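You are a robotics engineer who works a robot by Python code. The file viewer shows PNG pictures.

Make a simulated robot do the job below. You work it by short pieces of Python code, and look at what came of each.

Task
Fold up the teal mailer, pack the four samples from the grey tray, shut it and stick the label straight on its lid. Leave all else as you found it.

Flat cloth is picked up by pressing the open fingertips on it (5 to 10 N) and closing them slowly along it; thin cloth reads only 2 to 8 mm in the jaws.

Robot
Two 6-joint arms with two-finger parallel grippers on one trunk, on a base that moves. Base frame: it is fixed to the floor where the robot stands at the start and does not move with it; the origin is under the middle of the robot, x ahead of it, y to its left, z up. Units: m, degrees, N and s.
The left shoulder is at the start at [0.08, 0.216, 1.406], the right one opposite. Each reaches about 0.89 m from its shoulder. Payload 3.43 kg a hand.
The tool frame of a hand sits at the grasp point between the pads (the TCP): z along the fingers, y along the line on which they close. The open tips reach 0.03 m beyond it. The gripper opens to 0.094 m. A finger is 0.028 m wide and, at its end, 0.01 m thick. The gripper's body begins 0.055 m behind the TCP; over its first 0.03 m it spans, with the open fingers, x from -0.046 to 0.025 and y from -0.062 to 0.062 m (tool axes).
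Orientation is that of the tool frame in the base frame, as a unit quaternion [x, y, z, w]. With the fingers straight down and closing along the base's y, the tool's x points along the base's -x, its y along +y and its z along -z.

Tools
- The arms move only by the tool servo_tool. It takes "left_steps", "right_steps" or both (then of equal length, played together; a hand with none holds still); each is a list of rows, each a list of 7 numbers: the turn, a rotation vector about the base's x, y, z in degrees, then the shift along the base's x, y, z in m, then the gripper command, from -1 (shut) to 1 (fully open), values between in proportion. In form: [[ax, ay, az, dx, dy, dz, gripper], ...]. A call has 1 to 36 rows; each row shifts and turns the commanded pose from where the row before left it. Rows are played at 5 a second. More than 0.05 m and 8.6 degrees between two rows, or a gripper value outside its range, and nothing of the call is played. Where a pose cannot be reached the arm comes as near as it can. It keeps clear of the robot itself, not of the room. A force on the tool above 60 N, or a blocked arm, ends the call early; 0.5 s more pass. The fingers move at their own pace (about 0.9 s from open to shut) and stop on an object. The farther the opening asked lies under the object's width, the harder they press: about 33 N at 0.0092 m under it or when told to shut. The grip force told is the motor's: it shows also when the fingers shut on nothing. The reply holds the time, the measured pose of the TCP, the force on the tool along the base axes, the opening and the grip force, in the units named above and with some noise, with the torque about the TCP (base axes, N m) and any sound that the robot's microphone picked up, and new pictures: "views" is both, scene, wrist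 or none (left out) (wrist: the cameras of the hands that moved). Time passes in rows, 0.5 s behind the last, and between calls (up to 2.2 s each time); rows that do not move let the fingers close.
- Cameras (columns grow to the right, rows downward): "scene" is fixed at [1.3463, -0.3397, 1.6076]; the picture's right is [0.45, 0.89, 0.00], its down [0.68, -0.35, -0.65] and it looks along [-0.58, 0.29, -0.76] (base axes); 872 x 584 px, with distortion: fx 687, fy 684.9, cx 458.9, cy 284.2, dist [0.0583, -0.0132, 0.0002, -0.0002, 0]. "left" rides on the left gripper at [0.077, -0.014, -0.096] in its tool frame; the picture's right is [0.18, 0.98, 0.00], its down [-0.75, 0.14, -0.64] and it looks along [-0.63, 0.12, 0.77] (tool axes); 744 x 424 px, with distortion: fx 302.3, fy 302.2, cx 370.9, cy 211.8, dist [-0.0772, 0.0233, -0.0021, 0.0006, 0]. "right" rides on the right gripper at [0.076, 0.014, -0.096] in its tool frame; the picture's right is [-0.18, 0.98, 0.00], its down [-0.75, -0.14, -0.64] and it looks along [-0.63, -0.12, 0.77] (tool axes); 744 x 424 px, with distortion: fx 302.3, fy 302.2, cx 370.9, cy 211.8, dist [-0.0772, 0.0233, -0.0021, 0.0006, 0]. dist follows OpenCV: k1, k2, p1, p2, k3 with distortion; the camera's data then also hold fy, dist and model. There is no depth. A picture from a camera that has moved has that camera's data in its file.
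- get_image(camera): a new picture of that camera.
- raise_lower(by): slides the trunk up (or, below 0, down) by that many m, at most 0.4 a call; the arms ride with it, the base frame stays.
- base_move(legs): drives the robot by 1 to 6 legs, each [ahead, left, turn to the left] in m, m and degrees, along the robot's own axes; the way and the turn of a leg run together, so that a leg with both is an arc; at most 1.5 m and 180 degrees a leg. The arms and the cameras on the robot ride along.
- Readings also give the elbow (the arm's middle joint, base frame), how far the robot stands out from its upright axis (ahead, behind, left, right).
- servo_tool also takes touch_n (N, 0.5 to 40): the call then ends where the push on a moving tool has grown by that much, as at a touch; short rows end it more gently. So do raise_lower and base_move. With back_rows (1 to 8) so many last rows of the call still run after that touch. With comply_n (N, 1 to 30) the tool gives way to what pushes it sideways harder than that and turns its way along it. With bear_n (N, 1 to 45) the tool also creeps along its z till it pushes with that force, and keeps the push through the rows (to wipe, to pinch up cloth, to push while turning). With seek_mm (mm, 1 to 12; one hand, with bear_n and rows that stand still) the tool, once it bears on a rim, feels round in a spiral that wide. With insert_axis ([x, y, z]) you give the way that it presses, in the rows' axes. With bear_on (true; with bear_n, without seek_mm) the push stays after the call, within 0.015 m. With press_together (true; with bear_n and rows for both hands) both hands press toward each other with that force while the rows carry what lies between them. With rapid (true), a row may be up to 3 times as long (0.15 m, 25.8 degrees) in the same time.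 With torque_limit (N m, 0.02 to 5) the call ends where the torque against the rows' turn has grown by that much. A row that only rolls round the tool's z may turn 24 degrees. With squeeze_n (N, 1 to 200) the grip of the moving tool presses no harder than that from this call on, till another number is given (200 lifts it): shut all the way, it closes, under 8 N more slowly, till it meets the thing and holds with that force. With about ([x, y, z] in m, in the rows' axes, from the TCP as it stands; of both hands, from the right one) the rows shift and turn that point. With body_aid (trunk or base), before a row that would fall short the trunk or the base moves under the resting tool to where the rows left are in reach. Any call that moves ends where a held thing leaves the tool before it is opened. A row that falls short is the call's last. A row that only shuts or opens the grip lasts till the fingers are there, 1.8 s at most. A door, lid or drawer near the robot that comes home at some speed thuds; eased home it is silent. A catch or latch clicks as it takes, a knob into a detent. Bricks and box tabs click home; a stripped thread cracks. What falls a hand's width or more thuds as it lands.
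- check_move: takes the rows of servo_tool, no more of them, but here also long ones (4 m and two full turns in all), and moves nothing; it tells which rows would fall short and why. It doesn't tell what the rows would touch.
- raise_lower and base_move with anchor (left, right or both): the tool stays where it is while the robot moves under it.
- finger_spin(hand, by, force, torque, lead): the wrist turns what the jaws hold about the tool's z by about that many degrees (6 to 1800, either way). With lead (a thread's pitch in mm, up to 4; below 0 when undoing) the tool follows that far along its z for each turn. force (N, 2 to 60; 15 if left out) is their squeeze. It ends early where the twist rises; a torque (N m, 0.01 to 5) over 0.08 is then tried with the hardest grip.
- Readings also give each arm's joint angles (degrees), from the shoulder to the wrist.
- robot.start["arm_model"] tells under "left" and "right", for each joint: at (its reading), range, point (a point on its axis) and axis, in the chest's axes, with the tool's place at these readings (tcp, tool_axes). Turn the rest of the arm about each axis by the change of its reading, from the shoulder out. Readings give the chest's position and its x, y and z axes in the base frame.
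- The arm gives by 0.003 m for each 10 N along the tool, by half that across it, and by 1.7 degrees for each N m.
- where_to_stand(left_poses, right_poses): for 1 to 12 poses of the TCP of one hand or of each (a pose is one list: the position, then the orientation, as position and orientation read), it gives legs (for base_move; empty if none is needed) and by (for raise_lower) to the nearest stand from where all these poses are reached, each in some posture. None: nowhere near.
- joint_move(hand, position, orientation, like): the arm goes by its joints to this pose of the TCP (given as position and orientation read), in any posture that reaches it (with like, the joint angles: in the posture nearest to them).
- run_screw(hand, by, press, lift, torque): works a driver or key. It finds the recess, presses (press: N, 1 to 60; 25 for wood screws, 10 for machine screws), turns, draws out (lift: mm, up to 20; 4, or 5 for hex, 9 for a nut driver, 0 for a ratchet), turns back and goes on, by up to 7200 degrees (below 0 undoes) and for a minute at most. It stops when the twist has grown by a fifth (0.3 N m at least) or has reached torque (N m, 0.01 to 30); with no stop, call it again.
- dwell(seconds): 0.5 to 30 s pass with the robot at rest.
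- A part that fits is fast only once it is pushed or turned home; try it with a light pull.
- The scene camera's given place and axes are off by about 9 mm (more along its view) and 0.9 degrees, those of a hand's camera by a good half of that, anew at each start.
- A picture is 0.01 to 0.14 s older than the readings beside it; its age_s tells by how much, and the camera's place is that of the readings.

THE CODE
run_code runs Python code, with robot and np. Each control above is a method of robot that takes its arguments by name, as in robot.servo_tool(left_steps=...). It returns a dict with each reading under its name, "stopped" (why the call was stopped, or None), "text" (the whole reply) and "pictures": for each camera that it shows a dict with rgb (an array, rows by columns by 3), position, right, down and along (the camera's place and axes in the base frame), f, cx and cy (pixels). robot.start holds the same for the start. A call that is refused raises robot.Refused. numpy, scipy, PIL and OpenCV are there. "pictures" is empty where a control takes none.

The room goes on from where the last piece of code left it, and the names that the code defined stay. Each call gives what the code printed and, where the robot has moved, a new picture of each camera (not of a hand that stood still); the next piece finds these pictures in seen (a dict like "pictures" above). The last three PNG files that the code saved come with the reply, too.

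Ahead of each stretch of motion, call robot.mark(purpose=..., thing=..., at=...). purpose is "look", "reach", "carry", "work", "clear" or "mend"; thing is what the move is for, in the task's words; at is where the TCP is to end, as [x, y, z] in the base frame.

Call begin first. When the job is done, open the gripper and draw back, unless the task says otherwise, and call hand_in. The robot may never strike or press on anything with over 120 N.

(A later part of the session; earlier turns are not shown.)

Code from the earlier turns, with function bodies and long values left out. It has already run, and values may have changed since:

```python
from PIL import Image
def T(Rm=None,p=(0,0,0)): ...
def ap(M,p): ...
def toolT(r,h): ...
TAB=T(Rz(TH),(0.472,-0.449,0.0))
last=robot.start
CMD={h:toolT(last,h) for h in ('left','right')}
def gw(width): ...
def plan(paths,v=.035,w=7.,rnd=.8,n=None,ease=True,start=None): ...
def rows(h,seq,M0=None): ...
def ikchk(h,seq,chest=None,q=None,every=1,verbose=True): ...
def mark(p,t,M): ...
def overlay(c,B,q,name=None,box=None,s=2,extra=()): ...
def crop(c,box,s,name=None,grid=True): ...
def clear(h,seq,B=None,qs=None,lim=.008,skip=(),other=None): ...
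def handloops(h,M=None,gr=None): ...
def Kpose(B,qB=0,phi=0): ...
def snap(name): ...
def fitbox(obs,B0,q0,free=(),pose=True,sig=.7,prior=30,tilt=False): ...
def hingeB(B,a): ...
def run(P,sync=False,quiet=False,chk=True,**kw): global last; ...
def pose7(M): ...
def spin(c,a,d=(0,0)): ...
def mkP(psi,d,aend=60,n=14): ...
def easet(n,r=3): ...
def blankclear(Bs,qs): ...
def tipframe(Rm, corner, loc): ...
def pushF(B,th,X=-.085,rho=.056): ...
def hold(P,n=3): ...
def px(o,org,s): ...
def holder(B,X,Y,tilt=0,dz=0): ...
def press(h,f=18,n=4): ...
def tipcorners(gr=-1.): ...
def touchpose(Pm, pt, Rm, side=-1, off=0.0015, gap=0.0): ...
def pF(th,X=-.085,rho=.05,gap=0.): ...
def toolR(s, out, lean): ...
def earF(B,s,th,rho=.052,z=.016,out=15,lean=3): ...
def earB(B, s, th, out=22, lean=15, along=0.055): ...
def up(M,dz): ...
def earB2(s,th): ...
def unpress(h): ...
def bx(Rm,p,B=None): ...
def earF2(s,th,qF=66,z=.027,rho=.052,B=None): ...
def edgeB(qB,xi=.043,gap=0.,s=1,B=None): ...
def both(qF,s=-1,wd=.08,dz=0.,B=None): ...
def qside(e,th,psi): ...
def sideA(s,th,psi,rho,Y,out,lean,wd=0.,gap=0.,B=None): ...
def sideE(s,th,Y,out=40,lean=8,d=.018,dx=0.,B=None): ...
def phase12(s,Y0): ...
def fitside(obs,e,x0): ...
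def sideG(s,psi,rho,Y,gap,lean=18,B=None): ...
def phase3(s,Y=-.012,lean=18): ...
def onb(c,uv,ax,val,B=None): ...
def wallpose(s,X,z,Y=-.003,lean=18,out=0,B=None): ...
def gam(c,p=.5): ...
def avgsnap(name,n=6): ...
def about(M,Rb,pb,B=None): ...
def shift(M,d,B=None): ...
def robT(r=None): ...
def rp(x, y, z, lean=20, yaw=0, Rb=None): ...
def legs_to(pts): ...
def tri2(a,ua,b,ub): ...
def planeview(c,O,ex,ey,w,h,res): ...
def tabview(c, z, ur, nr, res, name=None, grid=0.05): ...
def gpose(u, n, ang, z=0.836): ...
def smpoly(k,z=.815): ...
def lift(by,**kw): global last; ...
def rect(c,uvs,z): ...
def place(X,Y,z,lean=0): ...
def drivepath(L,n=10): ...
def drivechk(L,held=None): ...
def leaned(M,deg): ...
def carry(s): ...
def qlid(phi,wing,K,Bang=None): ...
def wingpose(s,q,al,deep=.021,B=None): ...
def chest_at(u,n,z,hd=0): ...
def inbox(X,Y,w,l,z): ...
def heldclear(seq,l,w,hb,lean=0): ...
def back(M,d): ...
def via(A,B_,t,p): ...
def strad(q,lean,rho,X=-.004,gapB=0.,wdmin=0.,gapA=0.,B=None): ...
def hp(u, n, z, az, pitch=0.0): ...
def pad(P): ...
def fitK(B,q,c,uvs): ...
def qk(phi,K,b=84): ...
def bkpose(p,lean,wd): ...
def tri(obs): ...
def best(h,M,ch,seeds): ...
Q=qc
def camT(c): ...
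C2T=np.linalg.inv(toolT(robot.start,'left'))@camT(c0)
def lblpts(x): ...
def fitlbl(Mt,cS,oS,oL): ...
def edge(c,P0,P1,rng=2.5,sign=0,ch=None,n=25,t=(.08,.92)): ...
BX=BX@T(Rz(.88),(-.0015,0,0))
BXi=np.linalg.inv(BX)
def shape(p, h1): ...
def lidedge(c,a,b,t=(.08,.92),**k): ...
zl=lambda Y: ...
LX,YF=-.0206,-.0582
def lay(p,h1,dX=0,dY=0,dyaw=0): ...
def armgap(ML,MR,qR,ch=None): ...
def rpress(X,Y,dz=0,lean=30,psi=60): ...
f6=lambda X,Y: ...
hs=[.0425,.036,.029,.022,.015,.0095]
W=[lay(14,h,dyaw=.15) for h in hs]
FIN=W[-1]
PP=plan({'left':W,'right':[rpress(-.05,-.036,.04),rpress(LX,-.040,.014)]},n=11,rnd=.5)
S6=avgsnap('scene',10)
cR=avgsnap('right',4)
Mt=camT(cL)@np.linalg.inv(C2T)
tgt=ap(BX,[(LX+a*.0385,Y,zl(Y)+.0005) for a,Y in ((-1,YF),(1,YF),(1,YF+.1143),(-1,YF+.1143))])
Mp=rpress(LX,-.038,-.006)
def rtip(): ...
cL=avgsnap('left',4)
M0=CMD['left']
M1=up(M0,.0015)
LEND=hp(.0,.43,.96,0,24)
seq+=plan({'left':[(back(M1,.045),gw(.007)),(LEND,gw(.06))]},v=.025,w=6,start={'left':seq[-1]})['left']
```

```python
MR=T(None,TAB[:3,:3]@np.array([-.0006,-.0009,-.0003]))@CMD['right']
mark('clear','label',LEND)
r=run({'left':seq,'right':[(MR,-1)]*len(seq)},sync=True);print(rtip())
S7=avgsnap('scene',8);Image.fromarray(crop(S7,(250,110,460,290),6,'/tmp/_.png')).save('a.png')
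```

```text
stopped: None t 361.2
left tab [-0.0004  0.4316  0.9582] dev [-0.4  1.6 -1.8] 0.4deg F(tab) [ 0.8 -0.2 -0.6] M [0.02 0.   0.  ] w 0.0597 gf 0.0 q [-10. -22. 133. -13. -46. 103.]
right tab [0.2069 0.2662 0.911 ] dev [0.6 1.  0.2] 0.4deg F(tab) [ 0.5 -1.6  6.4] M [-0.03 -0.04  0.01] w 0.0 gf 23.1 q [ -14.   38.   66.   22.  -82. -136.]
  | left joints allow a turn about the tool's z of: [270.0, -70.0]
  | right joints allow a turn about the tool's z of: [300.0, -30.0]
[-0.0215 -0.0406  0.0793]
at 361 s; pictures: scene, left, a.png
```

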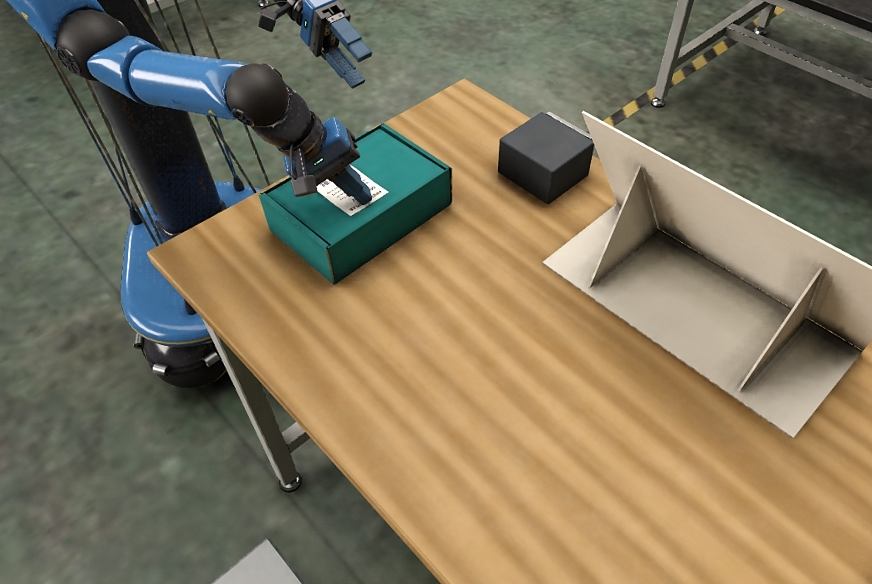

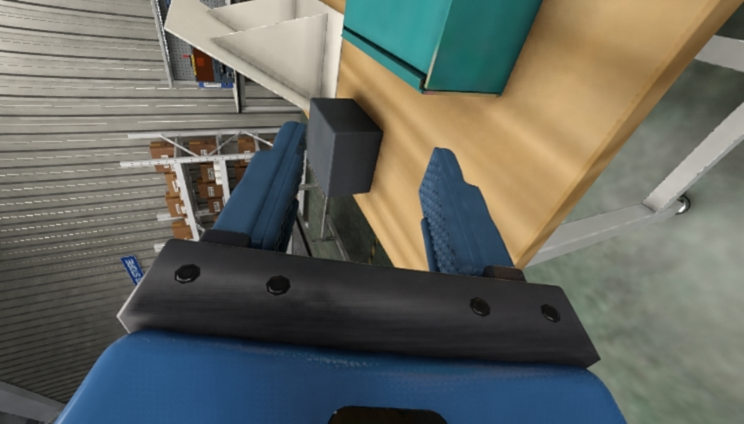

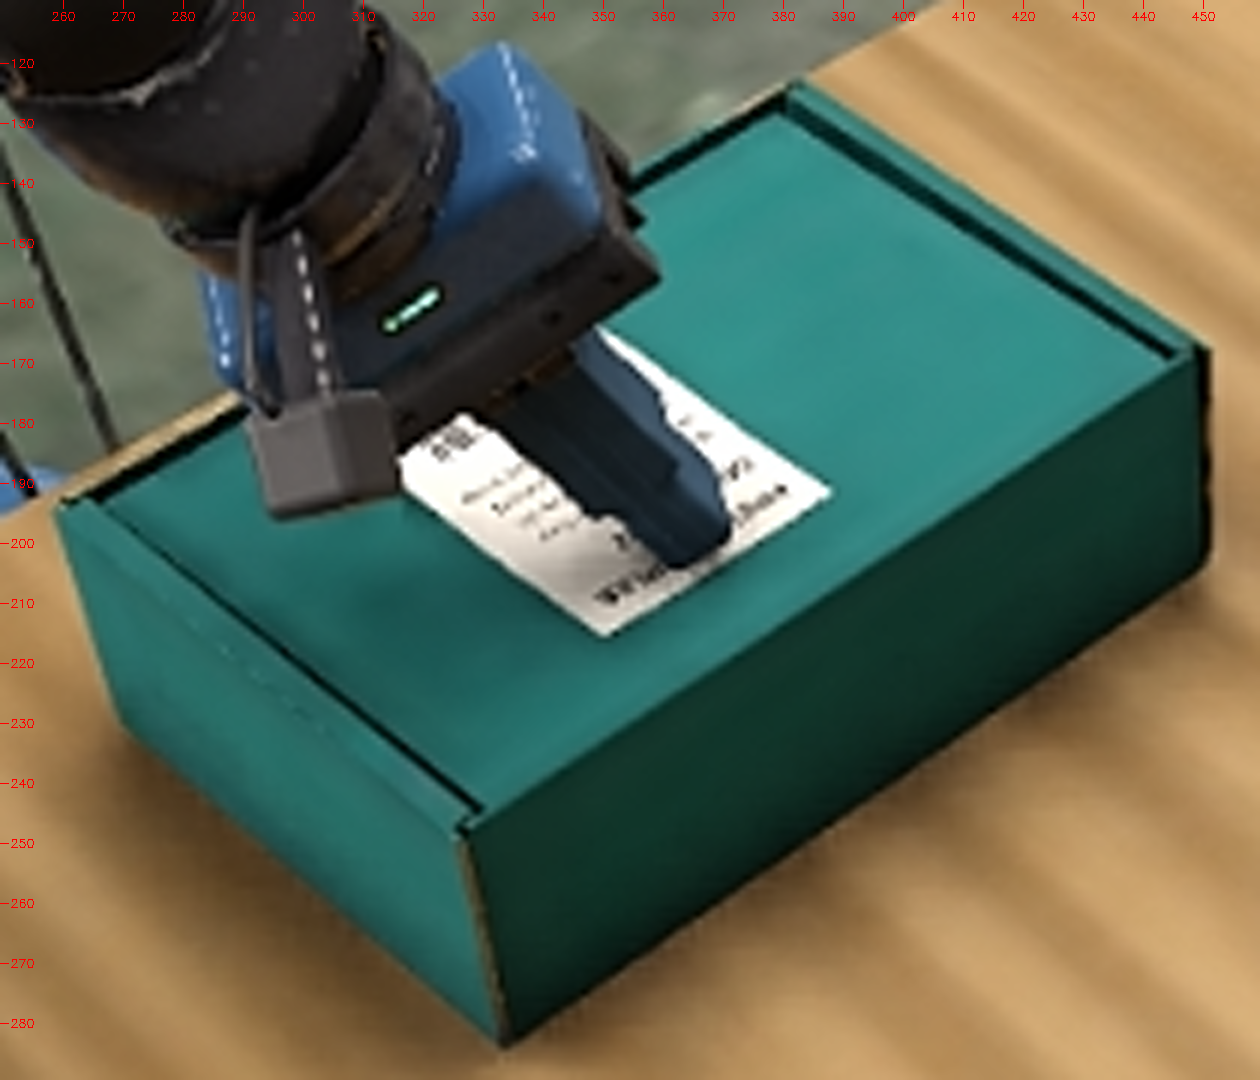

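```python
unpress('right')
M0=CMD['right'];M0d=up(M0,-.001)
def dab(Mfrom,Y,dz):
    Mt_=rpress(LX,Y,dz)
    s=plan({'right':[up(Mfrom,.012),up(Mt_,.012),up(Mt_,.004)]},v=.014,start={'right':(Mfrom,-1)},rnd=.6)['right']
    return s+[(up(Mt_,.0015),-1)]+[(Mt_,-1)]*3
seq=[(M0d,-1)]*2+dab(M0d,.001,.0002)
mark('work','label',seq[-1][0])
r=run({'right':seq});p=rtip();print(p,'over lid model %.4f'%(p[2]-zl(p[1])))
fz=last['right_mean force'][2];dz=.0002-np.clip(10-fz,-8,8)*.00027
seq=dab(CMD['right'],.039,dz-(.0005 if fz<8 else 0))
if fz>4:
    mark('work','label',seq[-1][0])
    r=run({'right':seq});p=rtip();print(p,'over lid model %.4f'%(p[2]-zl(p[1])))
```

```text
stopped: None t 363.9
left tab [0.     0.4318 0.9579] dev [ 0.4  0.2 -0.3] 0.0deg F(tab) [ 0.4 -0.2  0.5] M [ 0.02 -0.02  0.06] w 0.0597 gf 0.0 q [-10. -22. 133. -13. -46. 103.]
right tab [0.1656 0.2661 0.91  ] dev [0.2 0.2 2.6] 0.3deg F(tab) [ 2.9 -0.3  6.5] M [-0.01 -0.14  0.  ] w 0.0 gf 23.2 q [ -16.   30.   78.   21.  -87. -133.]
  | left_mean force: [-0.02, -0.05, -0.06]
  | right_mean force: [1.81, 0.61, 6.63]
  | right joints allow a turn about the tool's z of: [300.0, -30.0]
[-0.0203  0.0006  0.0783] over lid model 0.0028
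stopped: None t 366.2
left tab [-0.001   0.4296  0.958 ] dev [-0.6 -2.  -0.2] 0.0deg F(tab) [0.6 0.  0. ] M [ 0.    0.   -0.02] w 0.0597 gf 0.1 q [-10. -22. 133. -13. -46. 103.]
right tab [0.1278 0.2645 0.907 ] dev [ 0.4 -0.3  1.7] 0.3deg F(tab) [ 1.3 -2.2  7.8] M [-0.01 -0.14 -0.03] w 0.0 gf 23.2 q [ -17.   24.   88.   21.  -90. -131.]
  | left_mean force: [-0.2, -0.3, 0.03]
  | right_mean force: [1.86, -0.55, 7.17]
  | right joints allow a turn about the tool's z of: [300.0, -40.0]
[-0.0209  0.0384  0.0753] over lid model 0.0005
at 366 s; pictures: scene, right
```

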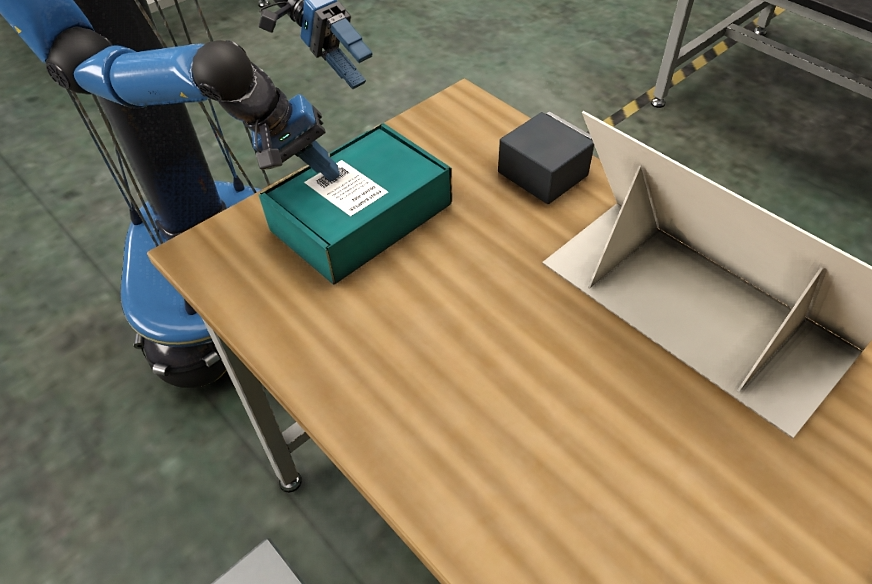

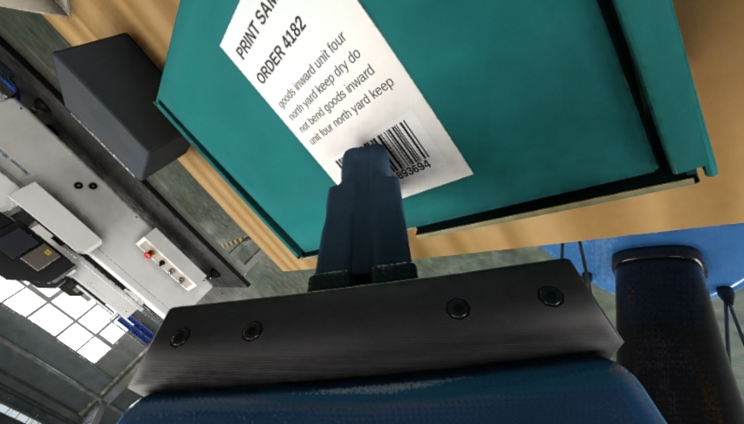

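```python
REND=rpress(-.19,.06,.11,38,40)
PP=plan({'right':[up(CMD['right'],.04),(REND,gw(.06))]},v=.03,w=6)
ikchk('right',PP['right']);clear('right',PP['right'],BX,Q,other=(toolT(last,'left'),.3))
mark('clear','label',REND)
r=run(PP,sync=True)
S8=avgsnap('scene',12);Image.fromarray(crop(S8,(250,110,460,290),6,'/tmp/_.png')).save('a.png')
O=ap(BX,(.14,-.11,.0765));Image.fromarray(planeview(S8,O,-BX[:3,0],BX[:3,1],.28,.22,.00025)).save('b.png')
z_=lambda Y:.0765-.025*Y
y0,y1=-.0563,.058
lidedge(S8,(LX-.0385,y0,z_(y0)),(LX+.0385,y0,z_(y0)),rng=3);lidedge(S8,(LX-.0385,y1,z_(y1)),(LX+.0385,y1,z_(y1)),rng=3)
for s in (-1,1): lidedge(S8,(LX+s*.0385,y0,z_(y0)),(LX+s*.0385,y1,z_(y1)),rng=3)
print('lid');lidedge(S8,(-.11,-.083,.077),(.11,-.083,.077));lidedge(S8,(.1155,-.08,z_(-.08)-.0008),(.1155,.075,z_(.075)-.0008),rng=1.6);
```

```text
right maxerr mm 0.0@1 min [ -17.   18.   89.   21. -104. -131.] max [   3.   25.  116.   27.  -91. -122.] end [   3.   18.  116.   27. -104. -122.] jump 5
right close: tip+/L 2@0, tip-/L 8@0
stopped: None t 369.1
left tab [-0.0003  0.43    0.9578] dev [ 0.  -1.7 -0.4] 0.0deg F(tab) [0.2 0.6 0.3] M [-0.02 -0.02  0.01] w 0.0597 gf 0.0 q [-10. -22. 133. -13. -46. 103.]
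right tab [0.1072 0.0935 1.0128] dev [ 1.1 -0.3 -2. ] 0.5deg F(tab) [-0.   0.3  0.4] M [ 0.02  0.   -0.02] w 0.063 gf 0.0 q [   3.   18.  115.   27. -104. -122.]
  | right joints allow a turn about the tool's z of: [290.0, -50.0]
Y mid: -0.0569 turn -0.24 deg rms 0.19
Y mid: 0.0569 turn 0.23 deg rms 0.16
X mid: -0.0585 turn 0.60 deg rms 0.13
X mid: 0.0181 turn 0.39 deg rms 0.12
lid
Y mid: -0.0830 turn -0.07 deg rms 0.09
X mid: 0.1156 turn 0.11 deg rms 0.14
at 369 s; pictures: scene, right, a.png, b.png
```

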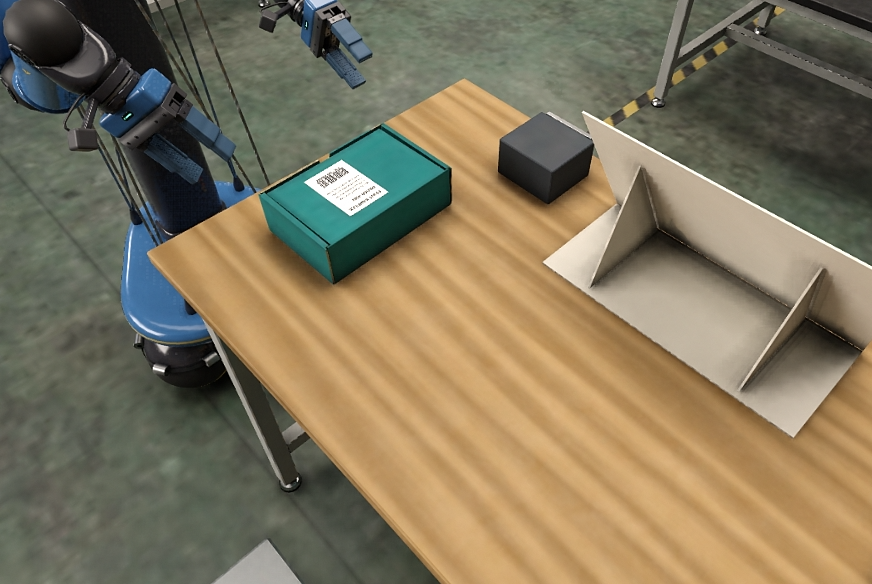

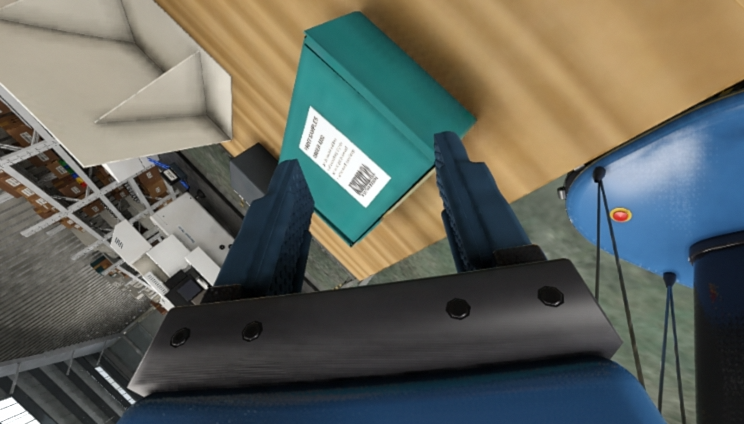

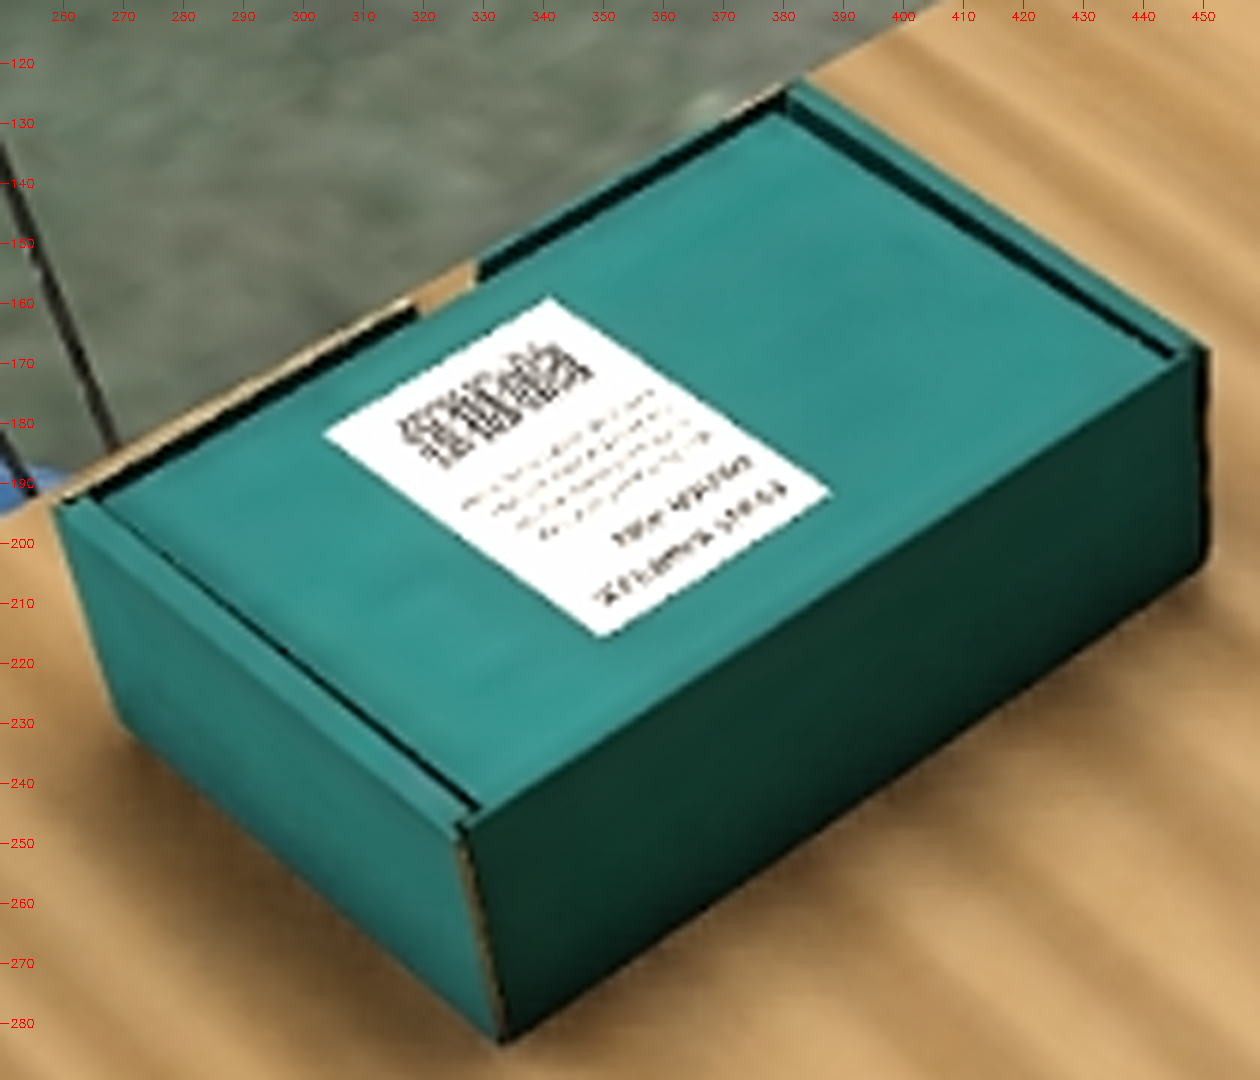

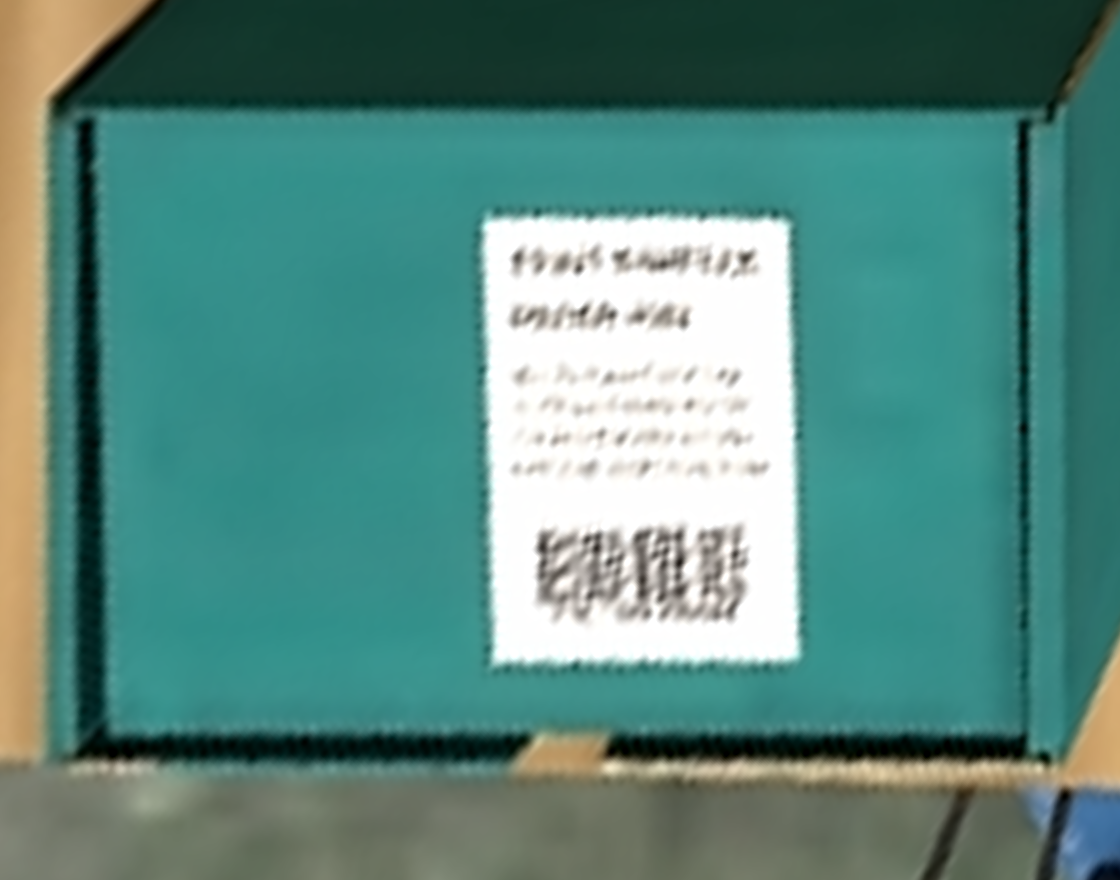

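```python
st=robot.start['pictures']['scene']['rgb'];S9=avgsnap('scene',6)
Image.fromarray(np.hstack([st,S9['rgb']])).save('a.png')
cR=avgsnap('right',5);Image.fromarray(crop(cR,(260,0,490,260),5,'/tmp/_.png')).save('b.png')
print(last['left_gripper_width'],last['right_gripper_width'])
```

```text
0.0597 0.063
at 369 s; pictures: a.png, b.png
```

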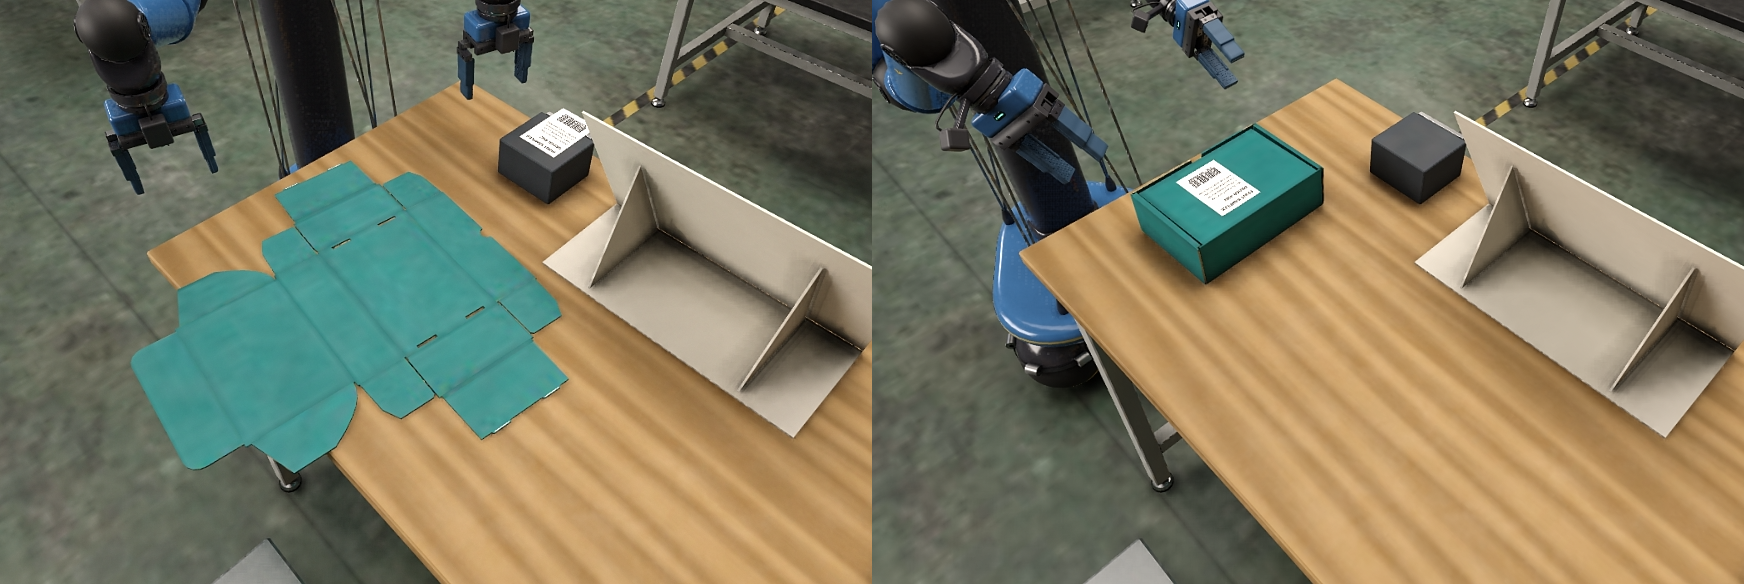

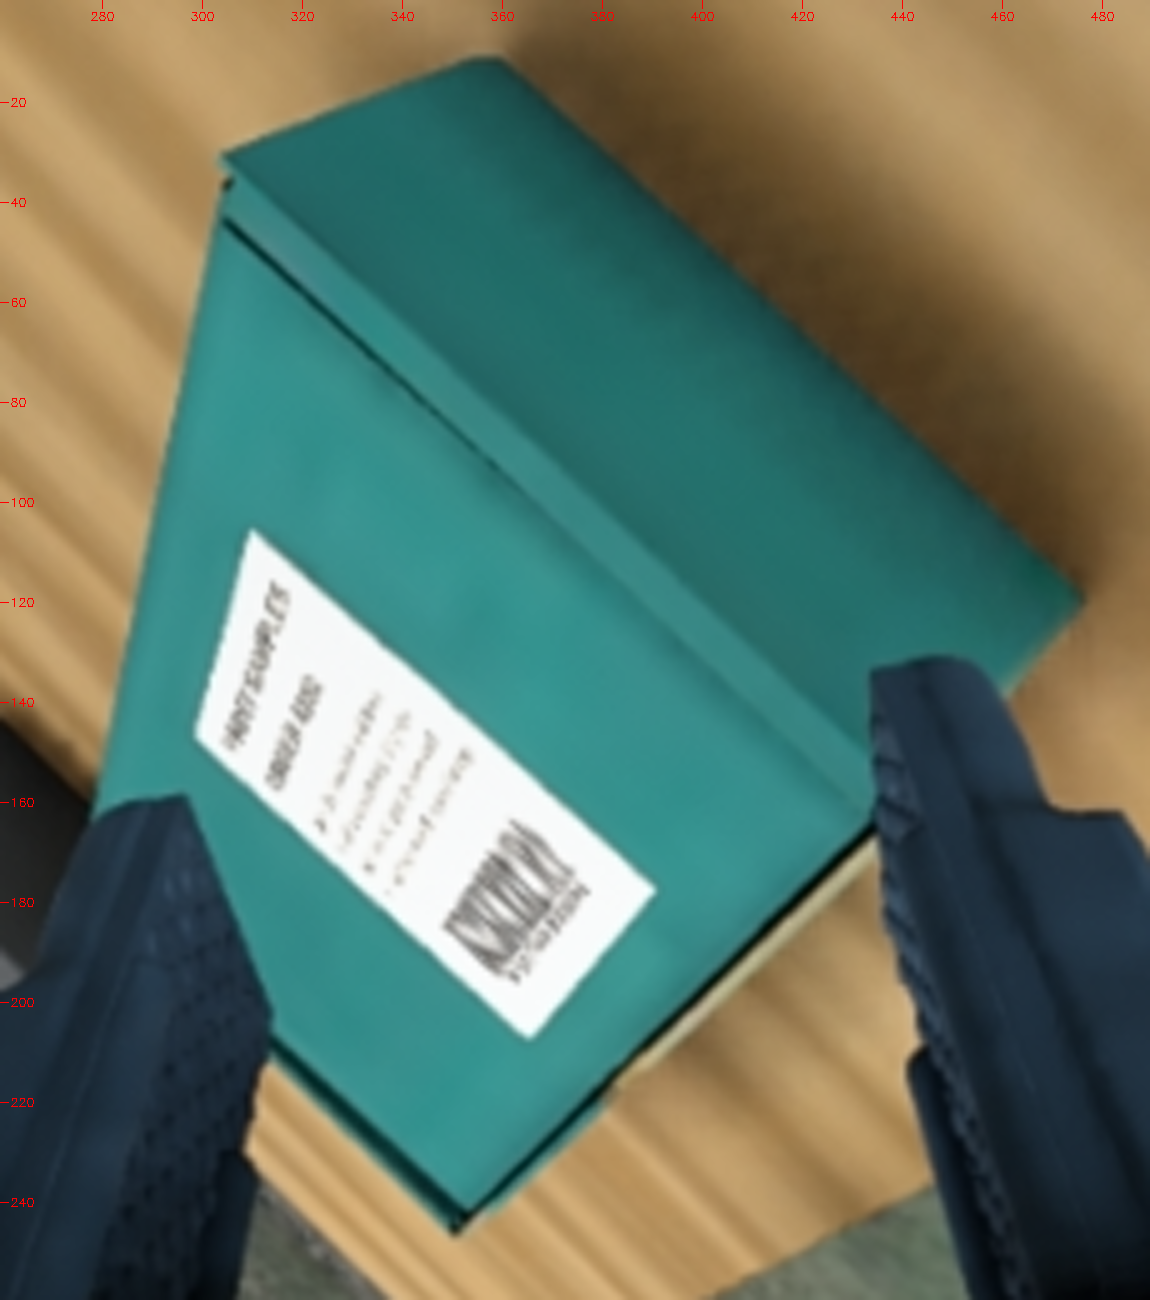

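Request:
hand_in()

```text
Handed in.
```

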